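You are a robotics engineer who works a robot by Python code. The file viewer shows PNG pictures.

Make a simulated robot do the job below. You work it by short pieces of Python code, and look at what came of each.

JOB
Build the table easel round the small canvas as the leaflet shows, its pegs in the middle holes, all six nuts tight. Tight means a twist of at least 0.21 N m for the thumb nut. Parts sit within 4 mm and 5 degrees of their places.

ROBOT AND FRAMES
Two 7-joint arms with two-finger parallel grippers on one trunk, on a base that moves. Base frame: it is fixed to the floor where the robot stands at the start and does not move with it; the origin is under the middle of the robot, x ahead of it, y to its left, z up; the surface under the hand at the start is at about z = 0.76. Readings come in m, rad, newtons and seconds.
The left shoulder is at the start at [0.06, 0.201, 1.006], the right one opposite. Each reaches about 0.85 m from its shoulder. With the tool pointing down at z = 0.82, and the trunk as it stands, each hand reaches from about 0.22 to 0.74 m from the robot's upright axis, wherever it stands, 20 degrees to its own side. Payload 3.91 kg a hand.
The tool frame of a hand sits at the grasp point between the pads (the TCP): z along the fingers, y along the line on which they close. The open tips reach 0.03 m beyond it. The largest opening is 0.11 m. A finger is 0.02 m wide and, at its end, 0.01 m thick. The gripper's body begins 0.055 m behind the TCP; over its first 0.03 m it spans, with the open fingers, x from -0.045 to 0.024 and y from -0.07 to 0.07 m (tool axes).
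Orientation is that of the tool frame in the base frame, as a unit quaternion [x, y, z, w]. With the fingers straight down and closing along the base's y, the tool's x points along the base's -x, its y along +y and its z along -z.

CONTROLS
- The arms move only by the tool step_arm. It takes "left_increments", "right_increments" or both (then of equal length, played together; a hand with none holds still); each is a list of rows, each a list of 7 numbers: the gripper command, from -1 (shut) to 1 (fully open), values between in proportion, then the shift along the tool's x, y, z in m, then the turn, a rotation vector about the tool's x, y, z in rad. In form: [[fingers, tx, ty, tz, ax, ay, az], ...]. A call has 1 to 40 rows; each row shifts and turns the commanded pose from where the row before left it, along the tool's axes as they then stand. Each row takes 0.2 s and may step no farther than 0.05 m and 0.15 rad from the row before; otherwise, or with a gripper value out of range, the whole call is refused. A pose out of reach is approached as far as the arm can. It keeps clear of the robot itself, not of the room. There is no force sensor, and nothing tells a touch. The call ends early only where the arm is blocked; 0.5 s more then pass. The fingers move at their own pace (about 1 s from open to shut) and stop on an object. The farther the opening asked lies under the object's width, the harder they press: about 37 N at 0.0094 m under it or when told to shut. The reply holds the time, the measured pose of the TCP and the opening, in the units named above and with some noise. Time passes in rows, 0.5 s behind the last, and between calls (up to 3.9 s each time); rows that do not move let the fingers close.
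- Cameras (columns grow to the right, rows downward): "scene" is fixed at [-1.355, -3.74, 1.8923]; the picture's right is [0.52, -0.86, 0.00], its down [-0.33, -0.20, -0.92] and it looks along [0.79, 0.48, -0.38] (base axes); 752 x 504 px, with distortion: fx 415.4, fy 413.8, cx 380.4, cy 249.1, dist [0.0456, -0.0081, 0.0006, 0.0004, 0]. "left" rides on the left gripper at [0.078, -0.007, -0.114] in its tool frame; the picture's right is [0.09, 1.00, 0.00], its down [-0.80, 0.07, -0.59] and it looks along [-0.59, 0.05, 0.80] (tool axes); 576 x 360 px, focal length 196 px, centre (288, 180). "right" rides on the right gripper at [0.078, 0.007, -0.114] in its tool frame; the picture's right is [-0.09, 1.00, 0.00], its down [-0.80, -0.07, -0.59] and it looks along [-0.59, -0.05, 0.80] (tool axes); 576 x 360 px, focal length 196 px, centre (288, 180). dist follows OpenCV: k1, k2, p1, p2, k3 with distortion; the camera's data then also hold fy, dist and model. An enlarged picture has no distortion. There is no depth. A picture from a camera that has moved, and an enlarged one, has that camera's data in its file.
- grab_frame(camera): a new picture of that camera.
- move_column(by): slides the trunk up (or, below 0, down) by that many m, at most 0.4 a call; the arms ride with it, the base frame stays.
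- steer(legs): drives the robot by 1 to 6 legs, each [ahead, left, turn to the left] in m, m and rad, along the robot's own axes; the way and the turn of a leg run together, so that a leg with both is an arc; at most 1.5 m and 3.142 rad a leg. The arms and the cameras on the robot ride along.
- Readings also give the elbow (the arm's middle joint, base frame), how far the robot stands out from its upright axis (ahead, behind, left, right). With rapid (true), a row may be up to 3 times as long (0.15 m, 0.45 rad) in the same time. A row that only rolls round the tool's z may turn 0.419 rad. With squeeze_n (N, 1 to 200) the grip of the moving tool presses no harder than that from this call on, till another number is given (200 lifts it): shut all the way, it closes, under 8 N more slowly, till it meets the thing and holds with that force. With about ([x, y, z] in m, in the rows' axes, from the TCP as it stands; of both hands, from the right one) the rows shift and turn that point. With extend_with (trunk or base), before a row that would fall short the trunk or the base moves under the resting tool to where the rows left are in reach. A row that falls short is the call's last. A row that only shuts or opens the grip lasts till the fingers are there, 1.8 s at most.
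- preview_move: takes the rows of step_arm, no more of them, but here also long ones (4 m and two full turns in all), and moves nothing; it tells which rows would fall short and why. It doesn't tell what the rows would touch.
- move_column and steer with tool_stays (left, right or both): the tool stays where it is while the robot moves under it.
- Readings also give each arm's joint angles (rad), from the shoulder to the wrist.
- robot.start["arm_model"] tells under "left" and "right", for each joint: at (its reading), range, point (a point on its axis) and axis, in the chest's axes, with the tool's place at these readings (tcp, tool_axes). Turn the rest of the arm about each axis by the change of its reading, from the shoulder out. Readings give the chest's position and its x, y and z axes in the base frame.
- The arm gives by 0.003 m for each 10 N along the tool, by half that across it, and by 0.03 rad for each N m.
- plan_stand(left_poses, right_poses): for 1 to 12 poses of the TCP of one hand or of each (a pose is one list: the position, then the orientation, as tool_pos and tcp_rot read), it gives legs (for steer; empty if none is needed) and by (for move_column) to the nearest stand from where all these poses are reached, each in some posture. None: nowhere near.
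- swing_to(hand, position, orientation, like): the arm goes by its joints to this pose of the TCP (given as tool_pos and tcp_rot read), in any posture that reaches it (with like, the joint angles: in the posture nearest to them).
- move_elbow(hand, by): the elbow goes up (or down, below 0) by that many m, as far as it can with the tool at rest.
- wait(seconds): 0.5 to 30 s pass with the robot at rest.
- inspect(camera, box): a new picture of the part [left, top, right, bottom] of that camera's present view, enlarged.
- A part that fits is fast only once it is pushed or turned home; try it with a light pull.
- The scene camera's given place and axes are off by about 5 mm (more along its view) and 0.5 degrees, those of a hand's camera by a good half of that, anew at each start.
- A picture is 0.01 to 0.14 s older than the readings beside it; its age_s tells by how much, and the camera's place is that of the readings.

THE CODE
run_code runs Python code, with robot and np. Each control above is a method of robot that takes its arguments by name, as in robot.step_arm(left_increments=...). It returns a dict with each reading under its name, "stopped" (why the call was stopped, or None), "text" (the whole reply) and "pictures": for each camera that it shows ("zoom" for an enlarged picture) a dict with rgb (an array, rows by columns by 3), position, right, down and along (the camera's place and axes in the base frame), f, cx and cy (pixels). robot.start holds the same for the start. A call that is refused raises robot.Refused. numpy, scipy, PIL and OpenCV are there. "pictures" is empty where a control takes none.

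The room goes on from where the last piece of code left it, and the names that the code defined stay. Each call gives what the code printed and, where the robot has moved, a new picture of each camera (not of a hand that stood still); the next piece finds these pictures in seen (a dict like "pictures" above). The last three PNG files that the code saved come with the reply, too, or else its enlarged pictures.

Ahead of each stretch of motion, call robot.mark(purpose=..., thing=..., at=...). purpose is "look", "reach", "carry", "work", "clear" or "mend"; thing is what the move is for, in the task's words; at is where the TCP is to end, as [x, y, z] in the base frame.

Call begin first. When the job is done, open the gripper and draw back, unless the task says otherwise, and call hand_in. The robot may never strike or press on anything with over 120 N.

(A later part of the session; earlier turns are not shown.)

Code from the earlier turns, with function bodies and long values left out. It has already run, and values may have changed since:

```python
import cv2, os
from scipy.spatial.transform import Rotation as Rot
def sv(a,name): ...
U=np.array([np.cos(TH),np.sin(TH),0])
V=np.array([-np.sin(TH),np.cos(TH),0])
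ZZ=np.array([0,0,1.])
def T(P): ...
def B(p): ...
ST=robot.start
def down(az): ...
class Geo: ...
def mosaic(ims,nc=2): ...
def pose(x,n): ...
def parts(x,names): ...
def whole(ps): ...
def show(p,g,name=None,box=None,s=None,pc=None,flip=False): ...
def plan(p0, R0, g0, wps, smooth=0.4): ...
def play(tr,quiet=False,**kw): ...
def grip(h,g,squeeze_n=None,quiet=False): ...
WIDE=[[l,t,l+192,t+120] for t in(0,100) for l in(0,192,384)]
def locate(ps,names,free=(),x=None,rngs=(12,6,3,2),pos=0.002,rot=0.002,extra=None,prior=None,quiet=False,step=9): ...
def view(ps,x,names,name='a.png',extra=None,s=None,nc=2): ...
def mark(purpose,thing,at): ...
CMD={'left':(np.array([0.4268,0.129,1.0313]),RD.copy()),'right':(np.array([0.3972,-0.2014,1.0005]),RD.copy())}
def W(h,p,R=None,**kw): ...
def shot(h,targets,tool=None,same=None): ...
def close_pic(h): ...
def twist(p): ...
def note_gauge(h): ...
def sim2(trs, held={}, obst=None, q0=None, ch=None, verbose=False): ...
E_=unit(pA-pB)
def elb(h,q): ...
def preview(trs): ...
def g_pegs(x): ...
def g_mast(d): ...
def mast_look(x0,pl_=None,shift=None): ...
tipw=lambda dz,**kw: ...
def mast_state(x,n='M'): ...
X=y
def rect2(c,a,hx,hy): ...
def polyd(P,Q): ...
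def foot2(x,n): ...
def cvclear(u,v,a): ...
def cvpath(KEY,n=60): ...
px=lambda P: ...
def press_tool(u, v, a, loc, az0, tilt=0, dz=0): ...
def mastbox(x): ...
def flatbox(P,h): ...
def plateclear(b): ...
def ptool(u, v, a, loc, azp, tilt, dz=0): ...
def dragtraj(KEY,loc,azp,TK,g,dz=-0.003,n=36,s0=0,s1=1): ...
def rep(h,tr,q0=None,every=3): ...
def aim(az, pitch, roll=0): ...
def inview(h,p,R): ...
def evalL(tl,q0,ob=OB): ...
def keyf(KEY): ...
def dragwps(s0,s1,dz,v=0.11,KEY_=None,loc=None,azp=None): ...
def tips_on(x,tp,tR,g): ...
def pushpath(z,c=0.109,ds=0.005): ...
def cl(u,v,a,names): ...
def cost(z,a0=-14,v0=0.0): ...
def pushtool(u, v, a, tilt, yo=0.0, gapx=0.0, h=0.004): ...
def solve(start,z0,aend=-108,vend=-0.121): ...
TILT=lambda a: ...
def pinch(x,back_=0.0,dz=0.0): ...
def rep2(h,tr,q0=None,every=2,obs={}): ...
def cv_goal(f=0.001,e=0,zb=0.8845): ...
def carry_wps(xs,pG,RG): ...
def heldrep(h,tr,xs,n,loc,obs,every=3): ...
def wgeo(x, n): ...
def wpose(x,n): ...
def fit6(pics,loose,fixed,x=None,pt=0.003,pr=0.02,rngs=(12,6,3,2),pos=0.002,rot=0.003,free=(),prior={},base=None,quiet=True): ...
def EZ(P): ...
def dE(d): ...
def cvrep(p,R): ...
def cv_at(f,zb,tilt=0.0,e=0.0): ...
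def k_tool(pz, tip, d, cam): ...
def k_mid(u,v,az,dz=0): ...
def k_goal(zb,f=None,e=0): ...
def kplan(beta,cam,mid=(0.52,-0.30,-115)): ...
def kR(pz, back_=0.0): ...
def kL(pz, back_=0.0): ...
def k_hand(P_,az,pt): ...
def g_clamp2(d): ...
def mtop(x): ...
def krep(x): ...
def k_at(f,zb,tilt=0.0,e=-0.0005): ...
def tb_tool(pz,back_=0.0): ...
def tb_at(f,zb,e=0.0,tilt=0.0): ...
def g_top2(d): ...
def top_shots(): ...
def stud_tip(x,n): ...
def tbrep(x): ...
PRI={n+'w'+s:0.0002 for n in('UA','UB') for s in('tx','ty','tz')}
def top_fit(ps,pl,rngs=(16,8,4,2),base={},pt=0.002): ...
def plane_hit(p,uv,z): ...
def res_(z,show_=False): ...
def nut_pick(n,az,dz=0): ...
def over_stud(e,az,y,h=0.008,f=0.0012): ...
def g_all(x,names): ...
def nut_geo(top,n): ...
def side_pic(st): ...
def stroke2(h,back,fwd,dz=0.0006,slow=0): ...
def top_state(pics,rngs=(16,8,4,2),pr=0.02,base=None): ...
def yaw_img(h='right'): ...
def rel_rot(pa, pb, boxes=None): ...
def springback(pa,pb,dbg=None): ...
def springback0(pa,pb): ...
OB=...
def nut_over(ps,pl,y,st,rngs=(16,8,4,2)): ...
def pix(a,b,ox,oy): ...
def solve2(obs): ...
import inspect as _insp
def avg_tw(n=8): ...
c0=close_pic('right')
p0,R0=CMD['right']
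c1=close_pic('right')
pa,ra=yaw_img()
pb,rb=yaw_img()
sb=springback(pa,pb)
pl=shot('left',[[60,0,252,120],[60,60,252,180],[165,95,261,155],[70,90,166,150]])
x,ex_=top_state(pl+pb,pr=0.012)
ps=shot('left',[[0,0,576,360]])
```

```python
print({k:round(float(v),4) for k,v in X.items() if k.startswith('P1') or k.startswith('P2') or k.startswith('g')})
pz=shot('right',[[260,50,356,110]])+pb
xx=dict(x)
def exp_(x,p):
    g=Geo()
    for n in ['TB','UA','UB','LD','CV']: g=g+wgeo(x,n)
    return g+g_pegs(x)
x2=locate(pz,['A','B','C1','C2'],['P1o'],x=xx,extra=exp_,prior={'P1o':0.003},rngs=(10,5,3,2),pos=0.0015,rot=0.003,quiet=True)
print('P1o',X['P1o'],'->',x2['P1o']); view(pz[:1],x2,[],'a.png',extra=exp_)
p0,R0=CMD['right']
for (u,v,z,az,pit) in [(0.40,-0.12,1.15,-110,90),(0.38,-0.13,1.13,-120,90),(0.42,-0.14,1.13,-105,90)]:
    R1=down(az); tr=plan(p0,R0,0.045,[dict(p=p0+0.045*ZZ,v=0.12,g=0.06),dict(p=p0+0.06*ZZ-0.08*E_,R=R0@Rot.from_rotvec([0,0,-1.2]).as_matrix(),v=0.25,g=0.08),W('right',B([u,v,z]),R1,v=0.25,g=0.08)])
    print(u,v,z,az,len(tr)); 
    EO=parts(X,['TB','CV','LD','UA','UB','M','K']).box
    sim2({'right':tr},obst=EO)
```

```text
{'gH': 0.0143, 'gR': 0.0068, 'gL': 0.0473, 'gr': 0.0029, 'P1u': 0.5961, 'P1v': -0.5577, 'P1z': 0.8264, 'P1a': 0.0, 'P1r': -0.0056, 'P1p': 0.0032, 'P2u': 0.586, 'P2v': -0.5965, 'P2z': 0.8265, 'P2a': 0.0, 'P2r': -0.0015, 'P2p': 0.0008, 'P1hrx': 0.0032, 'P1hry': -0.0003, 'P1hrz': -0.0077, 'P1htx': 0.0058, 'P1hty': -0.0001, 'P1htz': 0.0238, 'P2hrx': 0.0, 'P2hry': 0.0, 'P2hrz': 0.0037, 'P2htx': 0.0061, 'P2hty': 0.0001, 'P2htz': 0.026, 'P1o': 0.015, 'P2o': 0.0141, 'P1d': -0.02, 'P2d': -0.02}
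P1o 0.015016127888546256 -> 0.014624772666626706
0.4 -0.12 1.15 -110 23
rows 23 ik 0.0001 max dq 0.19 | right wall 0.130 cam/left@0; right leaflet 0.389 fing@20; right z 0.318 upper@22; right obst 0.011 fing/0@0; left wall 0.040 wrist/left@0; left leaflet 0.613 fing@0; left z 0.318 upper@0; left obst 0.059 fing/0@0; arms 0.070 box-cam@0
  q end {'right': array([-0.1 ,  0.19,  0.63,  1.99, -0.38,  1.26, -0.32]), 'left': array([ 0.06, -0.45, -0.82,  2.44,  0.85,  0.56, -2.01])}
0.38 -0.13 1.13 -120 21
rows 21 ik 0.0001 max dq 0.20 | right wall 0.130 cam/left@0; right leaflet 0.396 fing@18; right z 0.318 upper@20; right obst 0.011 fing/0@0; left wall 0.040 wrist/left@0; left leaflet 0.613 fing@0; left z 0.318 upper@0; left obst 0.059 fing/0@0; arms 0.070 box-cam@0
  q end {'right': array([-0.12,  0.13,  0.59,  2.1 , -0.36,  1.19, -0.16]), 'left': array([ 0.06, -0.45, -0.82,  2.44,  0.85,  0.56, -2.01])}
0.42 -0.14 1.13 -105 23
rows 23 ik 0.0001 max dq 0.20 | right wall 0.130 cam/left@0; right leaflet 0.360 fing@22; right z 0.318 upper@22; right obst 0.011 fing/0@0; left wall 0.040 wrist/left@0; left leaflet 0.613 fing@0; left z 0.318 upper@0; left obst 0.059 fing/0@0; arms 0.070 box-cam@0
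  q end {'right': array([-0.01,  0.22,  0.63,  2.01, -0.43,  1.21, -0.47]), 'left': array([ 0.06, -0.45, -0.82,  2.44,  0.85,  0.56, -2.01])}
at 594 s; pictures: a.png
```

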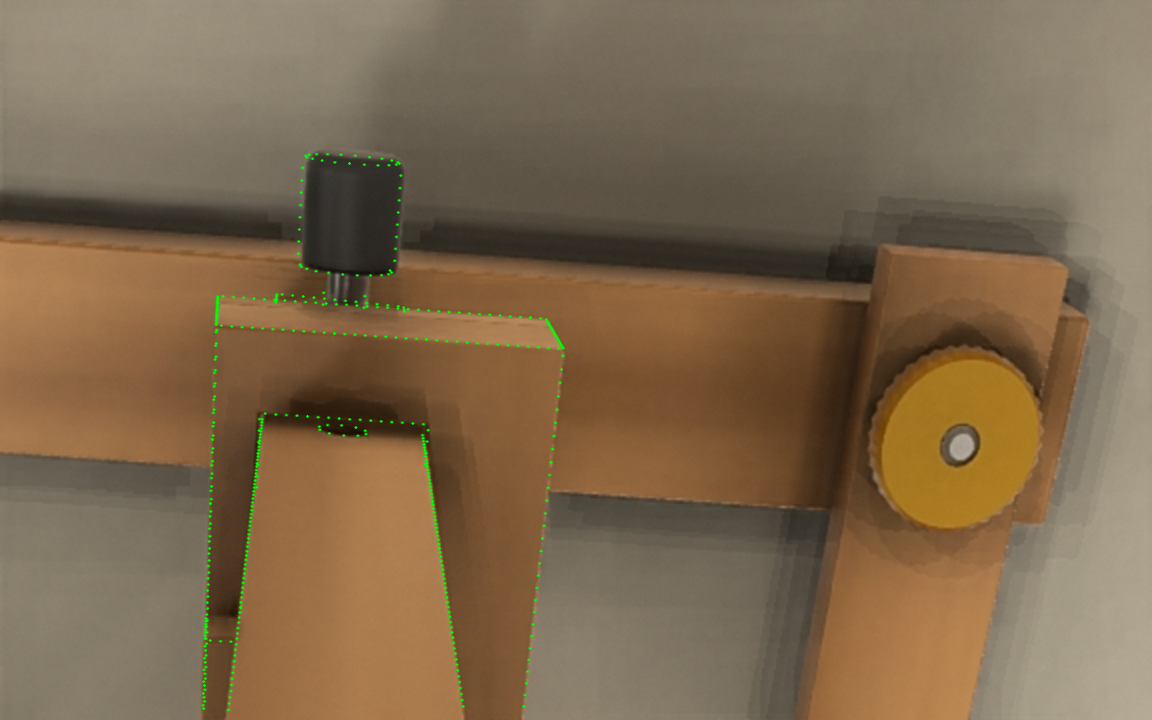

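```python
p0,R0=CMD['right']; CAND={}
for (u,v,z,az,pit) in [(0.39,-0.12,1.12,72,62),(0.41,-0.13,1.10,78,62),(0.40,-0.11,1.13,75,66),(0.42,-0.14,1.12,80,60)]:
    R1=aim(az,pit,180); tr=plan(p0,R0,0.045,[dict(p=p0+0.045*ZZ,v=0.12,g=0.06),dict(p=p0+0.06*ZZ-0.08*E_,R=R0@Rot.from_rotvec([0,0,-1.0]).as_matrix(),v=0.25,g=0.08),W('right',B([u,v,z]),R1,v=0.25,g=0.08)])
    print(u,v,z,az,pit,len(tr)); CAND[(u,v,z)]=tr
    Q=sim2({'right':tr},obst=EO); print('  elbow',elb('right',Q[-1]['right']).round(2))
rep2('right',CAND[(0.41,-0.13,1.10)],obs={'easel':EO})
preview({'right':CAND[(0.41,-0.13,1.10)]})
```

```text
0.39 -0.12 1.12 72 62 23
rows 23 ik 0.0002 max dq 0.35 | right wall 0.130 cam/left@0; right leaflet 0.384 fing@22; right z 0.318 upper@22; right obst 0.011 fing/0@0; left wall 0.040 wrist/left@0; left leaflet 0.613 fing@0; left z 0.318 upper@0; left obst 0.059 fing/0@0; arms 0.070 box-cam@0
  q end {'right': array([ 0.12, -0.07,  0.51,  2.3 ,  0.14,  0.73, -0.99]), 'left': array([ 0.06, -0.45, -0.82,  2.44,  0.85,  0.56, -2.01])}
  elbow [ 0.14 -0.38  1.45]
0.41 -0.13 1.1 78 62 24
rows 24 ik 0.0002 max dq 0.33 | right wall 0.130 cam/left@0; right leaflet 0.356 fing@23; right z 0.318 upper@23; right obst 0.011 fing/0@0; left wall 0.040 wrist/left@0; left leaflet 0.613 fing@0; left z 0.318 upper@0; left obst 0.059 fing/0@0; arms 0.070 box-cam@0
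  q end {'right': array([ 0.36,  0.05,  0.67,  2.26,  0.1 ,  0.71, -1.15]), 'left': array([ 0.06, -0.45, -0.82,  2.44,  0.85,  0.56, -2.01])}
  elbow [ 0.18 -0.39  1.44]
0.4 -0.11 1.13 75 66 23
rows 23 ik 0.0000 max dq 0.30 | right wall 0.130 cam/left@0; right leaflet 0.382 fing@22; right z 0.318 upper@22; right obst 0.011 fing/0@0; left wall 0.040 wrist/left@0; left leaflet 0.613 fing@0; left z 0.318 upper@0; left obst 0.059 fing/0@0; arms 0.071 box-cam@0
  q end {'right': array([ 0.14,  0.01,  0.62,  2.2 ,  0.  ,  0.81, -0.86]), 'left': array([ 0.06, -0.45, -0.82,  2.44,  0.85,  0.56, -2.01])}
  elbow [ 0.17 -0.39  1.45]
0.42 -0.14 1.12 80 60 24
rows 24 ik 0.0002 max dq 0.33 | right wall 0.130 cam/left@0; right leaflet 0.356 fing@23; right z 0.318 upper@23; right obst 0.011 fing/0@0; left wall 0.040 wrist/left@0; left leaflet 0.613 fing@0; left z 0.318 upper@0; left obst 0.059 fing/0@0; arms 0.070 box-cam@0
  q end {'right': array([ 0.36,  0.02,  0.61,  2.19,  0.18,  0.81, -1.29]), 'left': array([ 0.06, -0.45, -0.82,  2.44,  0.85,  0.56, -2.01])}
  elbow [ 0.17 -0.39  1.44]
0 [0.456 0.2   1.129] e0.000 dq0.01 [-0.97  1.05  0.11  0.97 -0.27  1.43  2.37] pl 0.217 fing/2 easel 0.011 fing/0
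2 [0.457 0.197 1.163] e0.000 dq0.04 [-0.98  1.03  0.12  0.9  -0.27  1.52  2.32] pl 0.237 fing/2 easel 0.043 fing/7
4 [0.46  0.179 1.171] e0.000 dq0.13 [-0.93  0.98  0.17  0.96 -0.31  1.52  2.09] pl 0.239 fing/1 easel 0.048 fing/7
6 [0.463 0.158 1.175] e0.000 dq0.13 [-0.88  0.93  0.22  1.03 -0.35  1.51  1.83] pl 0.244 fing/1 easel 0.050 fing/12
8 [0.467 0.137 1.179] e0.000 dq0.13 [-0.82  0.88  0.28  1.1  -0.39  1.5   1.57] pl 0.252 fing/0 easel 0.047 fing/14
10 [0.467 0.11  1.178] e0.000 dq0.12 [-0.75  0.8   0.33  1.23 -0.43  1.44  1.32] pl 0.254 fing/0 easel 0.049 fing/14
12 [0.458 0.07  1.166] e0.000 dq0.13 [-0.65  0.65  0.39  1.49 -0.47  1.27  1.1 ] pl 0.247 fing/0 easel 0.034 fing/14
14 [0.449 0.03  1.153] e0.000 dq0.13 [-0.52  0.51  0.45  1.72 -0.5   1.1   0.85] pl 0.227 fing/0 easel 0.025 fing/11
16 [ 0.44  -0.011  1.141] e0.000 dq0.17 [-0.35  0.38  0.52  1.91 -0.48  0.94  0.53] pl 0.203 fing/0 easel 0.028 fing/0
18 [ 0.43  -0.051  1.128] e0.000 dq0.23 [-0.14  0.25  0.6   2.07 -0.38  0.79  0.11] pl 0.182 fing/0 easel 0.046 fing/0
20 [ 0.421 -0.091  1.115] e0.000 dq0.31 [ 0.12  0.14  0.67  2.19 -0.17  0.7  -0.46] pl 0.161 fing/0 easel 0.073 fing/0
22 [ 0.413 -0.127  1.104] e0.000 dq0.26 [ 0.33  0.06  0.67  2.25  0.07  0.7  -1.06] pl 0.144 fing/0 easel 0.099 fing/0
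23 [ 0.412 -0.132  1.102] e0.000 dq0.09 [ 0.36  0.05  0.67  2.26  0.1   0.71 -1.15] pl 0.141 fing/0 easel 0.103 fing/0
every row is in reach
at 594 s; pictures: scene
```

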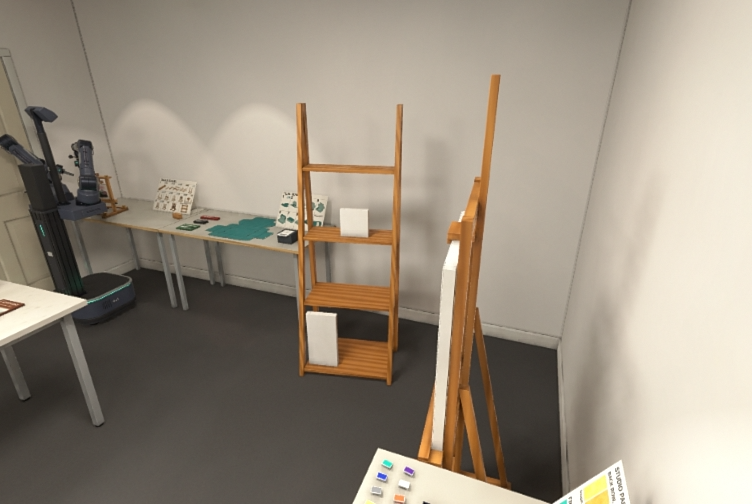

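```python
p0,R0=CMD['right']
pR=B([0.40,-0.13,1.14]); R1=aim(76,64,180)
trR=plan(p0,R0,0.045,[dict(p=p0+0.05*ZZ,v=0.12,g=0.06),dict(p=p0+0.075*ZZ-0.10*E_,R=R0@Rot.from_rotvec([0,0,-1.1]).as_matrix(),v=0.25,g=0.09),W('right',pR,R1,v=0.25,g=0.09)])
pl0,Rl0=CMD['left']; print('left now',T(pl0),'axes',[dE(Rl0[:,i]).round(2) for i in range(3)],ST['left_joint angles'],T(np.array(ST['left_elbow'])))
for d in ([0,0,0.08],[-0.01,0,0.08],[0.0,-0.005,0.09]):
    trL=plan(pl0,Rl0,0.02,[dict(p=pl0+d[0]*U+d[1]*V+d[2]*ZZ,v=0.08,g=0.08)])
    trL=[(pl0,Rl0,0.02)]*6+trL
    Q=sim2({'right':trR,'left':trL},obst=EO); print(elb('left',Q[-1]['left']).round(3))
trL=[(pl0,Rl0,0.02)]*6+plan(pl0,Rl0,0.02,[dict(p=pl0+0.08*ZZ,v=0.08,g=0.08)])
rep2('right',trR,obs={'easel':EO}); rep2('left',trL,obs={'easel':EO})
print(robot.start['arm_model']['left'] if False else '')
preview({'right':trR,'left':trL})
```

```text
left now [0.3944 0.3003 1.1139] axes [array([-0.48,  0.22, -0.85]), array([ 0.42,  0.91, -0.01]), array([ 0.77, -0.36, -0.53])] [0.054, -0.452, -0.833, 2.442, 0.852, 0.565, -2.016] [0.0091 0.2492 1.4249]
rows 24 ik 0.0002 max dq 0.31 | right wall 0.130 cam/left@1; right leaflet 0.379 fing@22; right z 0.318 upper@23; right obst 0.011 fing/0@0; left wall 0.040 wrist/left@0; left leaflet 0.611 fing@6; left z 0.318 upper@12; left obst 0.056 fing/0@6; arms 0.070 box-cam@0
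  q end {'right': array([ 0.13, -0.06,  0.5 ,  2.2 ,  0.11,  0.87, -1.04]), 'left': array([ 0.34, -0.57, -0.41,  2.3 ,  0.64,  0.75, -1.55])}
[-0.002  0.179  1.434]
rows 24 ik 0.0002 max dq 0.31 | right wall 0.130 cam/left@1; right leaflet 0.379 fing@22; right z 0.318 upper@23; right obst 0.011 fing/0@0; left wall 0.040 wrist/left@0; left leaflet 0.611 fing@6; left z 0.318 upper@12; left obst 0.056 fing/0@6; arms 0.070 box-cam@0
  q end {'right': array([ 0.13, -0.06,  0.5 ,  2.2 ,  0.11,  0.87, -1.04]), 'left': array([ 0.36, -0.6 , -0.42,  2.31,  0.62,  0.78, -1.56])}
[-0.008  0.171  1.432]
rows 24 ik 0.0002 max dq 0.31 | right wall 0.130 cam/left@1; right leaflet 0.379 fing@22; right z 0.318 upper@23; right obst 0.011 fing/0@0; left wall 0.040 wrist/left@0; left leaflet 0.611 fing@6; left z 0.318 upper@13; left obst 0.056 fing/0@6; arms 0.070 box-cam@0
  q end {'right': array([ 0.13, -0.06,  0.5 ,  2.2 ,  0.11,  0.87, -1.04]), 'left': array([ 0.37, -0.59, -0.36,  2.29,  0.62,  0.76, -1.5 ])}
[-0.006  0.171  1.433]
0 [0.456 0.2   1.129] e0.000 dq0.01 [-0.97  1.05  0.11  0.97 -0.27  1.43  2.37] pl 0.217 fing/2 easel 0.011 fing/0
2 [0.457 0.198 1.165] e0.000 dq0.05 [-0.98  1.03  0.12  0.89 -0.27  1.53  2.33] pl 0.238 fing/2 easel 0.045 fing/7
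4 [0.46  0.178 1.178] e0.000 dq0.13 [-0.94  0.98  0.16  0.94 -0.3   1.54  2.11] pl 0.243 fing/1 easel 0.055 fing/7
6 [0.464 0.155 1.184] e0.000 dq0.13 [-0.88  0.91  0.22  1.02 -0.34  1.53  1.85] pl 0.249 fing/1 easel 0.058 fing/12
8 [0.468 0.131 1.19 ] e0.000 dq0.13 [-0.82  0.86  0.27  1.09 -0.38  1.52  1.58] pl 0.257 fing/0 easel 0.058 fing/14
10 [0.471 0.106 1.195] e0.000 dq0.13 [-0.76  0.8   0.33  1.16 -0.41  1.52  1.32] pl 0.268 fing/0 easel 0.062 fing/14
12 [0.463 0.07  1.19 ] e0.000 dq0.13 [-0.67  0.67  0.39  1.38 -0.45  1.39  1.09] pl 0.267 fing/0 easel 0.053 fing/14
14 [0.451 0.03  1.18 ] e0.000 dq0.13 [-0.54  0.51  0.45  1.62 -0.46  1.23  0.84] pl 0.248 fing/0 easel 0.050 fing/11
16 [ 0.439 -0.011  1.171] e0.000 dq0.16 [-0.39  0.36  0.52  1.82 -0.44  1.08  0.54] pl 0.225 fing/0 easel 0.057 fing/0
18 [ 0.427 -0.051  1.161] e0.000 dq0.22 [-0.2   0.21  0.58  1.99 -0.33  0.94  0.13] pl 0.204 fing/0 easel 0.067 fing/0
20 [ 0.414 -0.092  1.152] e0.000 dq0.29 [ 0.    0.06  0.6   2.11 -0.13  0.86 -0.41] pl 0.185 fing/0 easel 0.087 fing/0
22 [ 0.404 -0.127  1.143] e0.000 dq0.24 [ 0.12 -0.05  0.52  2.19  0.08  0.86 -0.96] pl 0.169 fing/0 easel 0.109 fing/0
23 [ 0.402 -0.132  1.142] e0.000 dq0.08 [ 0.13 -0.06  0.5   2.2   0.11  0.87 -1.04] pl 0.166 fing/0 easel 0.112 fing/0
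0 [0.394 0.3   1.114] e0.000 dq0.01 [ 0.06 -0.45 -0.82  2.44  0.85  0.56 -2.01] pl 0.179 cam/2 easel 0.059 fing/0
2 [0.394 0.3   1.114] e0.000 dq0.00 [ 0.06 -0.45 -0.82  2.44  0.85  0.56 -2.01] pl 0.179 cam/2 easel 0.059 fing/0
4 [0.394 0.3   1.114] e0.000 dq0.00 [ 0.06 -0.45 -0.82  2.44  0.85  0.56 -2.01] pl 0.179 cam/2 easel 0.059 fing/0
6 [0.394 0.3   1.118] e0.000 dq0.03 [ 0.08 -0.46 -0.79  2.44  0.83  0.57 -1.98] pl 0.182 cam/2 easel 0.056 fing/0
8 [0.394 0.3   1.146] e0.000 dq0.10 [ 0.21 -0.51 -0.62  2.4   0.74  0.63 -1.79] pl 0.203 cam/2 easel 0.062 fing/0
10 [0.394 0.3   1.177] e0.000 dq0.08 [ 0.3  -0.55 -0.47  2.34  0.66  0.71 -1.63] pl 0.228 cam/2 easel 0.081 fing/0
12 [0.394 0.3   1.194] e0.000 dq0.02 [ 0.34 -0.57 -0.41  2.3   0.64  0.75 -1.55] pl 0.242 cam/2 easel 0.095 fing/0

every row is in reach
at 594 s; pictures: scene
```

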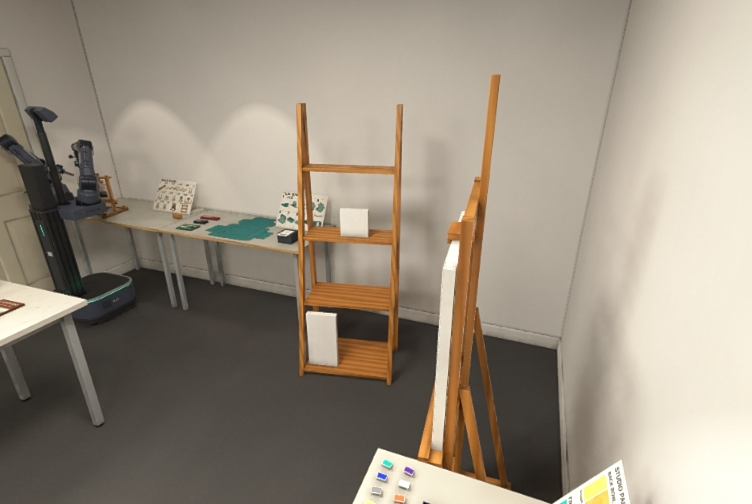

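```python
trL=[(pl0,Rl0,0.02)]*6+plan(pl0,Rl0,0.02,[dict(p=pl0+0.09*ZZ-0.005*V,v=0.07,g=0.08)])
mark('clear','table easel',pR)
r=play({'right':trR,'left':trL}); print(r.get('stopped'))
PR=shot('right',WIDE); show(PR) if False else None
sv(whole(PR)['rgb'] if isinstance(whole(PR),dict) else whole(PR),'a.png')
```

```text
right t=600.0 T [ 0.4023 -0.1313  1.1433] err mm [0.3 1.2 1.3] rot mrad [0.6 4.1 3. ] gap 0.0901 q [ 0.08 -0.06  0.46  2.2   0.1   0.86 -1.02]
left t=600.0 T [0.3956 0.2964 1.2035] err mm [ 1.2  1.1 -0.4] rot mrad [1.8 2.6 0.9] gap 0.0801 q [ 0.35 -0.59 -0.37  2.29  0.61  0.75 -1.49]
None
at 600 s; pictures: scene, right, left, a.png
```

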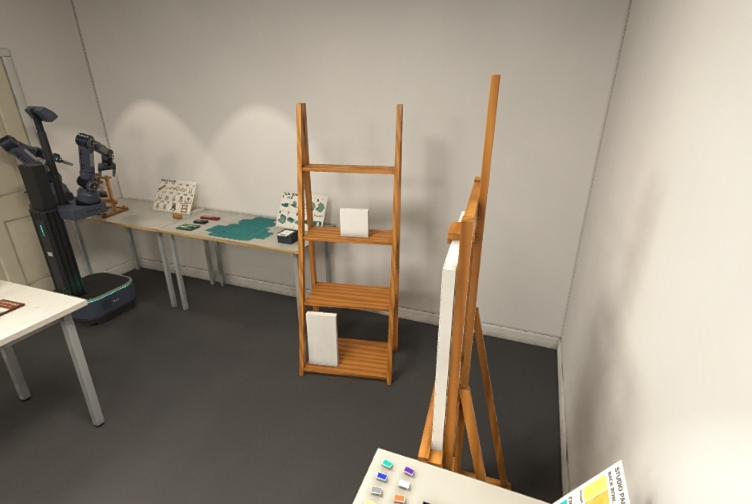

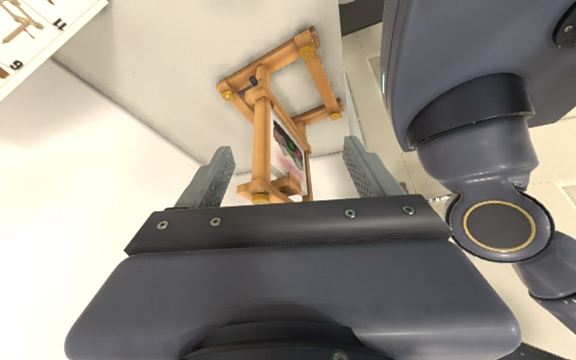

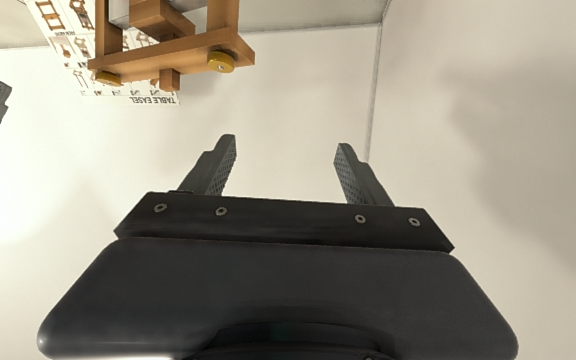

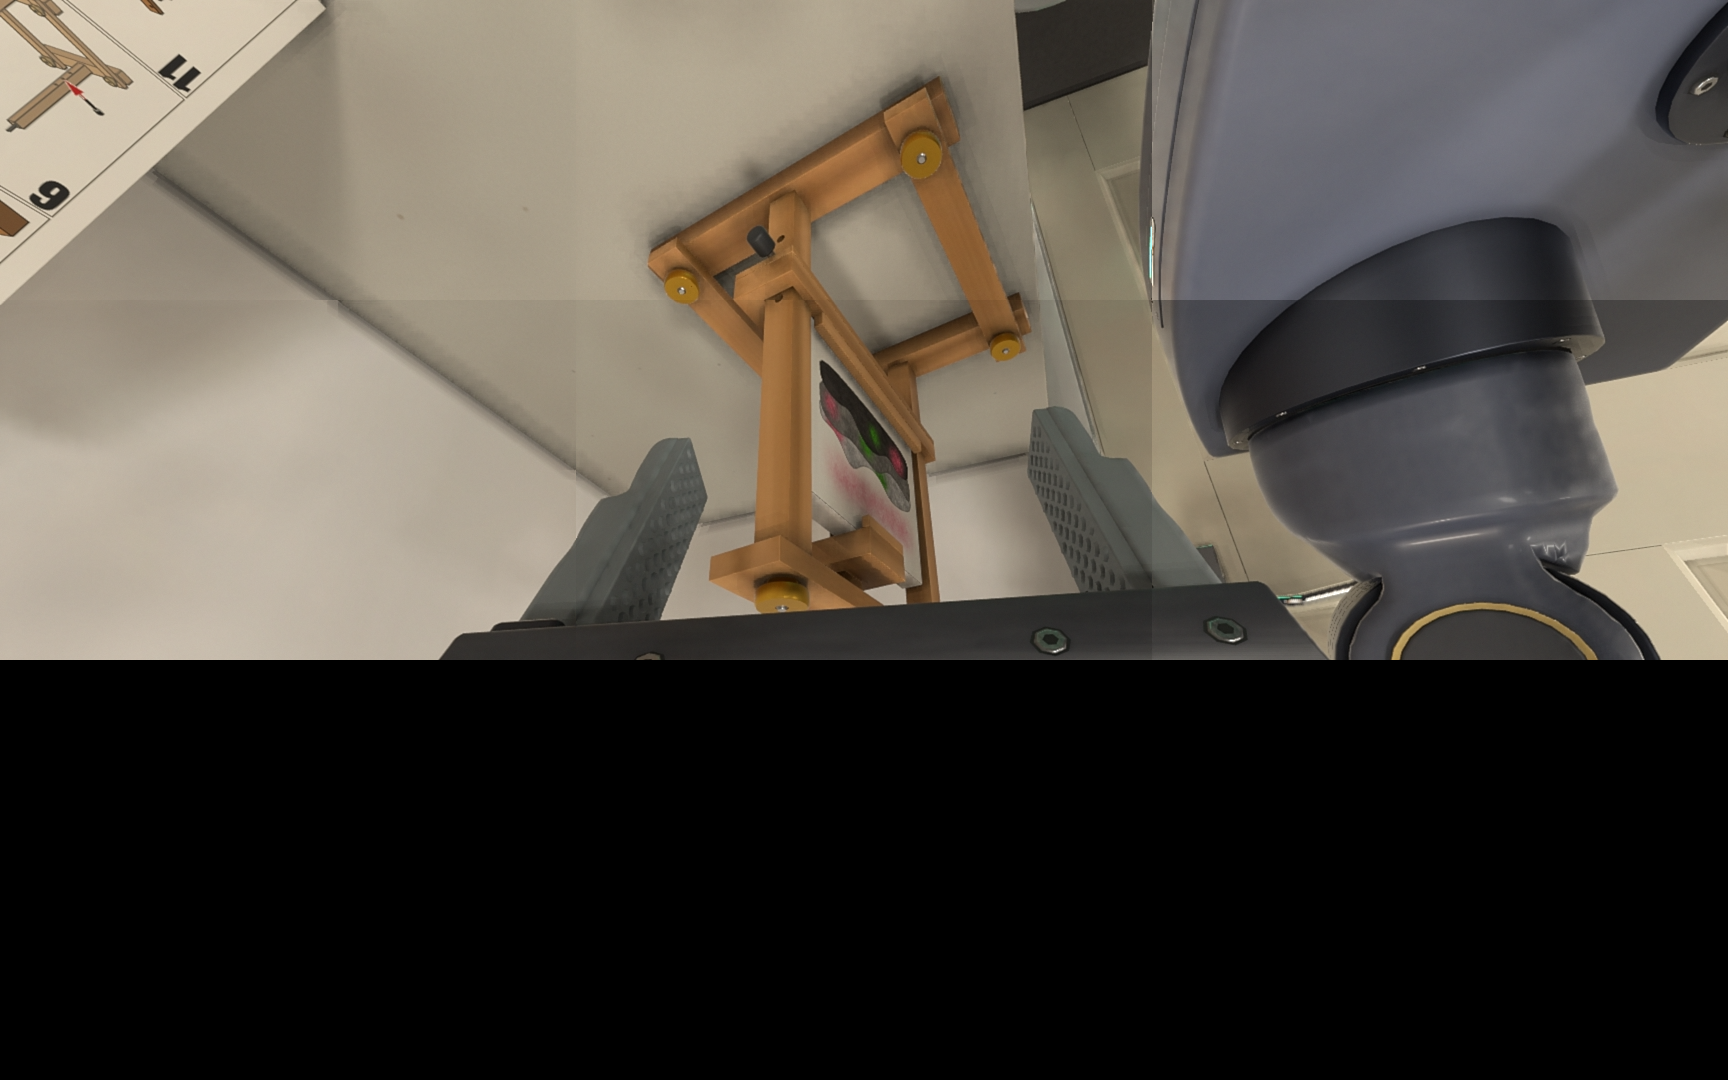

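```python
PZ=shot('right',[[216,55,312,115],[235,95,331,155],[228,145,324,205],[260,20,356,80],[270,85,366,145]])
PL2=shot('left',[[75,0,267,120]])
allp=PZ+PL2+pl+pb
names=['TB','M','K','CV','UA','UB','LD']
xf,exf=fit6(allp,names,['A','B','C1','C2'],rngs=(16,8,4,2),pt=0.0015,pr=0.012,prior=PRI,pos=0.0015)
tbrep(xf)
for n in names:
    p,R=wpose(xf,n); p_,R_=pose(X,n)
    print(n,'EZ',(EZ(p)*1000).round(1),'axes',[dE(R[:,i]).round(3).tolist() for i in range(3)])
cvrep(*wpose(xf,'CV')); krep(xf)
def exq(x,p): return exf(x,p)+g_pegs(x)
x3=locate(PZ[:1],['A','B','C1','C2'],['P2o'],x=dict(xf),extra=exq,prior={'P2o':0.003},rngs=(10,5,3,2),pos=0.0015,rot=0.003,quiet=True); print('P2o',x3['P2o'])
view(PZ[:4],x3,['A','B','C1','C2'],'a.png',extra=exq)
sv(mosaic([p['rgb'][::-1,::-1] for p in [PZ[0],PZ[1],PZ[2],PZ[4]]],2),'b.png')
```

```text
bar rot [ 0.  -4.2  3.3]
L hole [   1.   100.  1073.7] stud [   0.8   99.2 1102. ]
R hole [   1.6  -99.3 1073.7] stud [   0.7  -99.1 1102.1]
M hole [  17.8    0.4 1073.8] mast [  18.     0.3 1111.6] [ 7.6 -1.2]
TB EZ [   1.3    0.4 1073.7] axes [[0.003, -1.0, -0.0], [1.0, 0.003, 0.004], [-0.004, -0.0, 1.0]]
M EZ [ 11.4   0.4 989.5] axes [[-0.008, 0.001, -1.0], [0.002, 1.0, 0.001], [1.0, -0.002, -0.008]]
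K EZ [  17.2   -0.5 1045. ] axes [[0.009, 1.0, -0.0], [1.0, -0.009, -0.01], [-0.01, -0.0, -1.0]]
CV EZ [ 10.3  -1.2 955.6] axes [[-0.004, -1.0, 0.0], [0.013, 0.0, 1.0], [-1.0, 0.004, 0.013]]
UA EZ [  0.   99.2 780.8] axes [[0.002, -0.0, 1.0], [0.028, 1.0, -0.0], [-1.0, 0.028, 0.002]]
UB EZ [  0.4 -99.3 780.9] axes [[0.001, 0.001, 1.0], [0.002, 1.0, -0.001], [-1.0, 0.002, 0.001]]
LD EZ [ -0.1  -0.2 861.8] axes [[0.0, -1.0, -0.001], [0.999, 0.0, -0.036], [0.036, -0.001, 0.999]]
canvas centre F,E,z [  1.6  -1.2 955.8] rot mrad (F,E,z) [-0.1 13.1 -4.4]
hole bottom [  17.    -0.5 1024.5] rot [-0.3 10.  -8.6] mast top [  18.     0.3 1111.6] lean [ 7.6 -1.2]
P2o 0.014140597410102127
at 600 s; pictures: a.png, b.png
```

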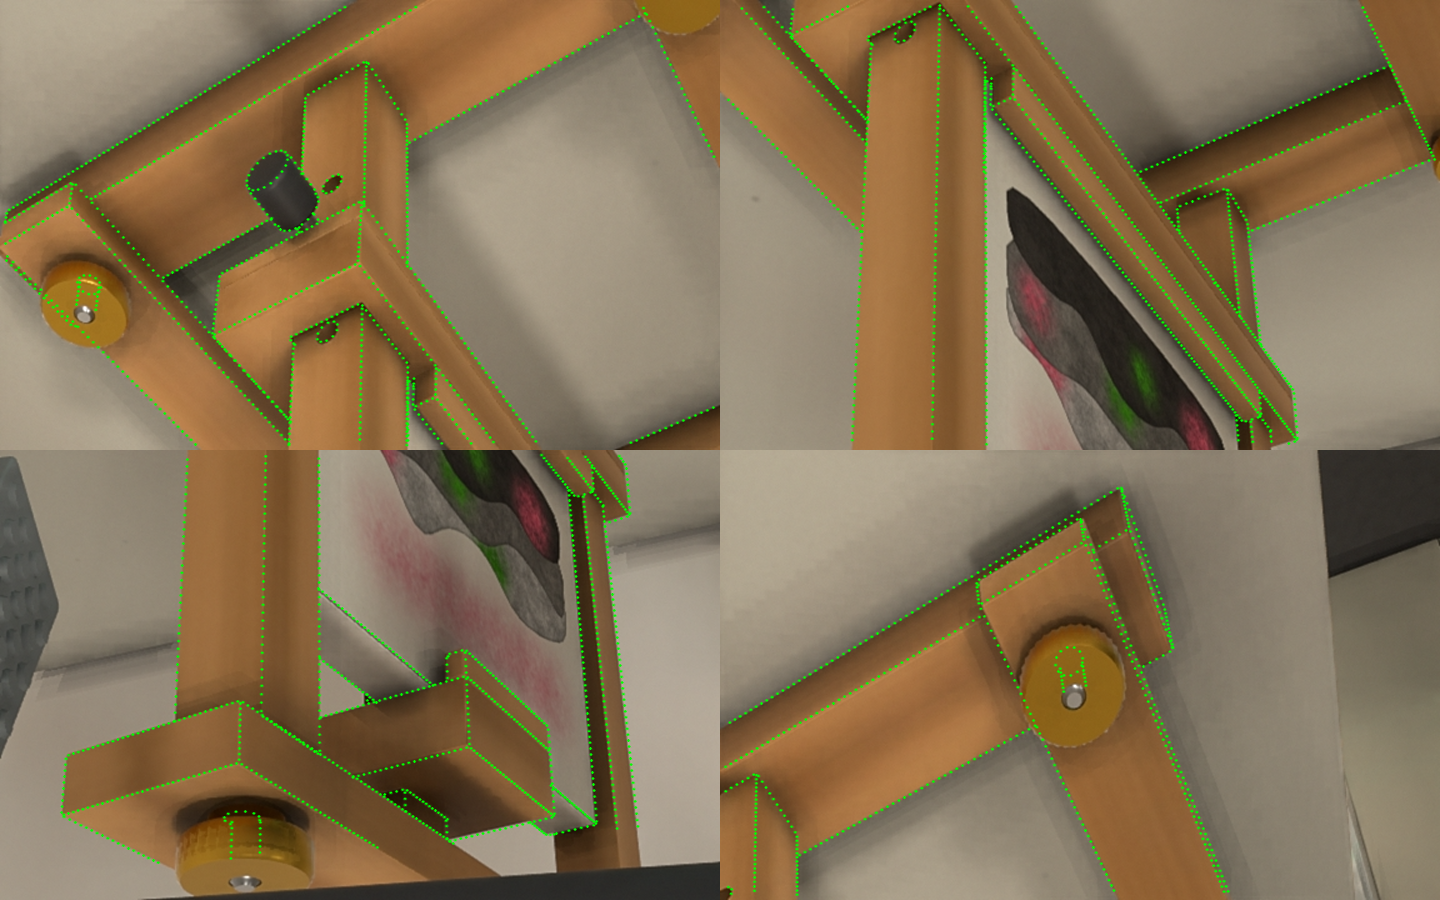

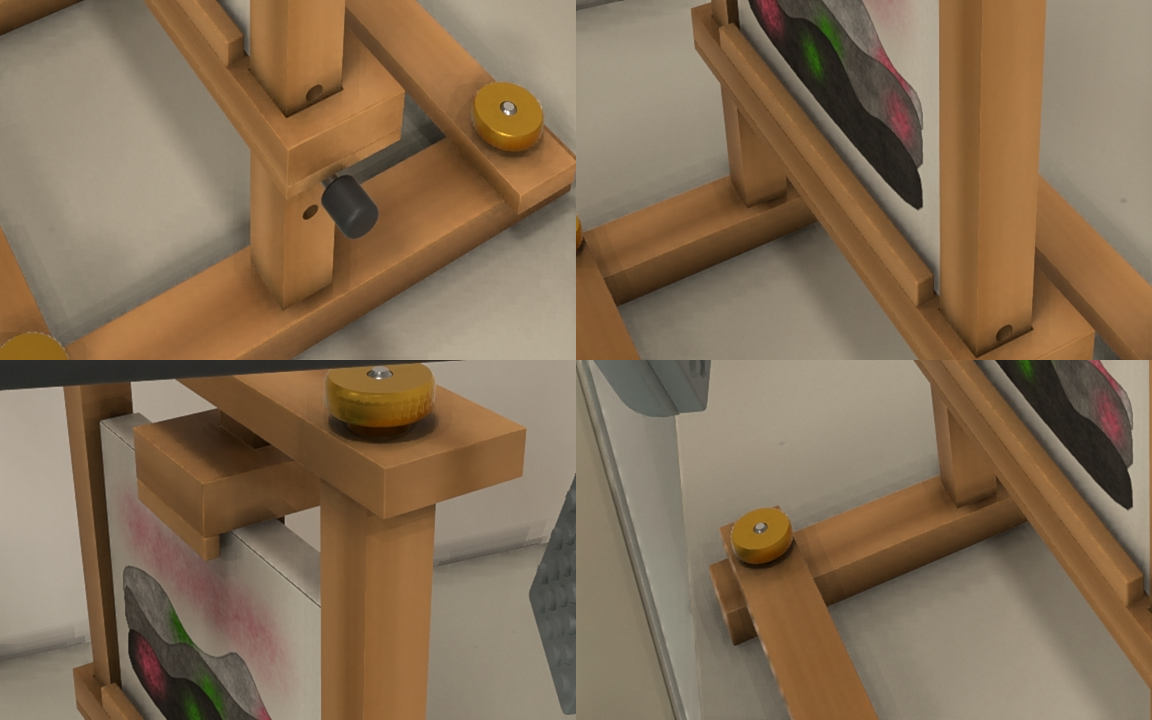

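```python
a=robot.start['pictures']['scene']['rgb']; b=robot.grab_frame(camera='scene')['pictures']['scene']['rgb']
crop=lambda im:cv2.resize(im[130:290,40:350],None,fx=4,fy=4,interpolation=cv2.INTER_CUBIC)
sv(np.vstack([crop(a),crop(b)]),'a.png')
z=robot.inspect(camera='scene',box=[75,150,200,234])['pictures']['zoom']['rgb']; sv(z,'b.png')
```

```text
at 600 s; pictures: a.png, b.png
```

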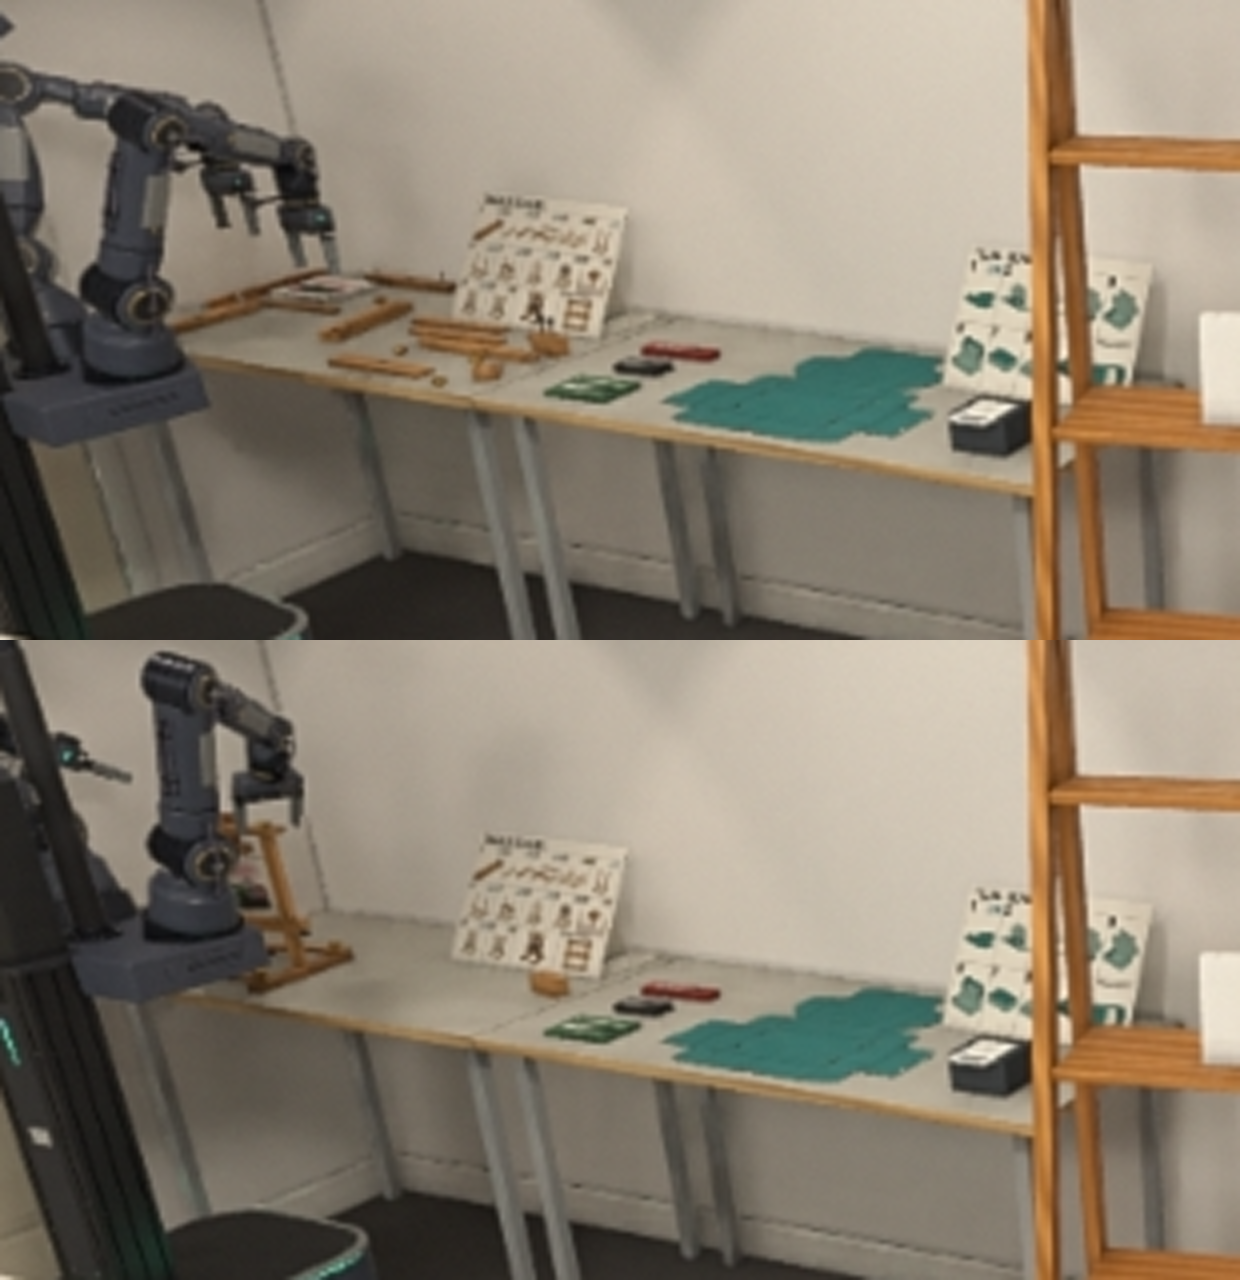

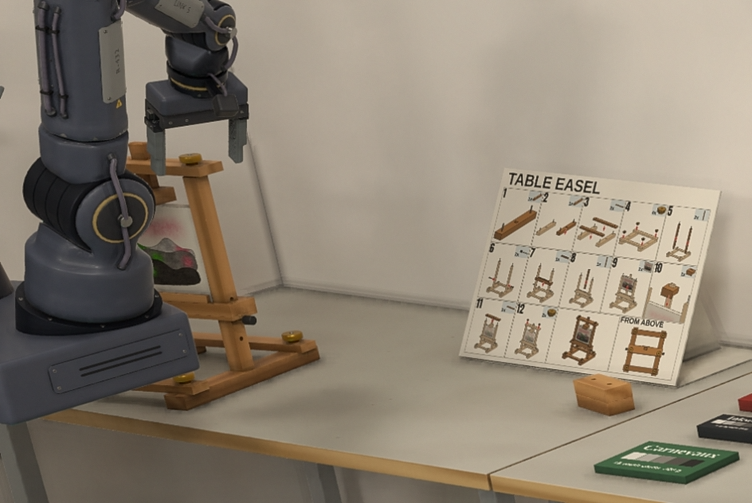

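Request:
hand_in()

```text
Handed in.
```

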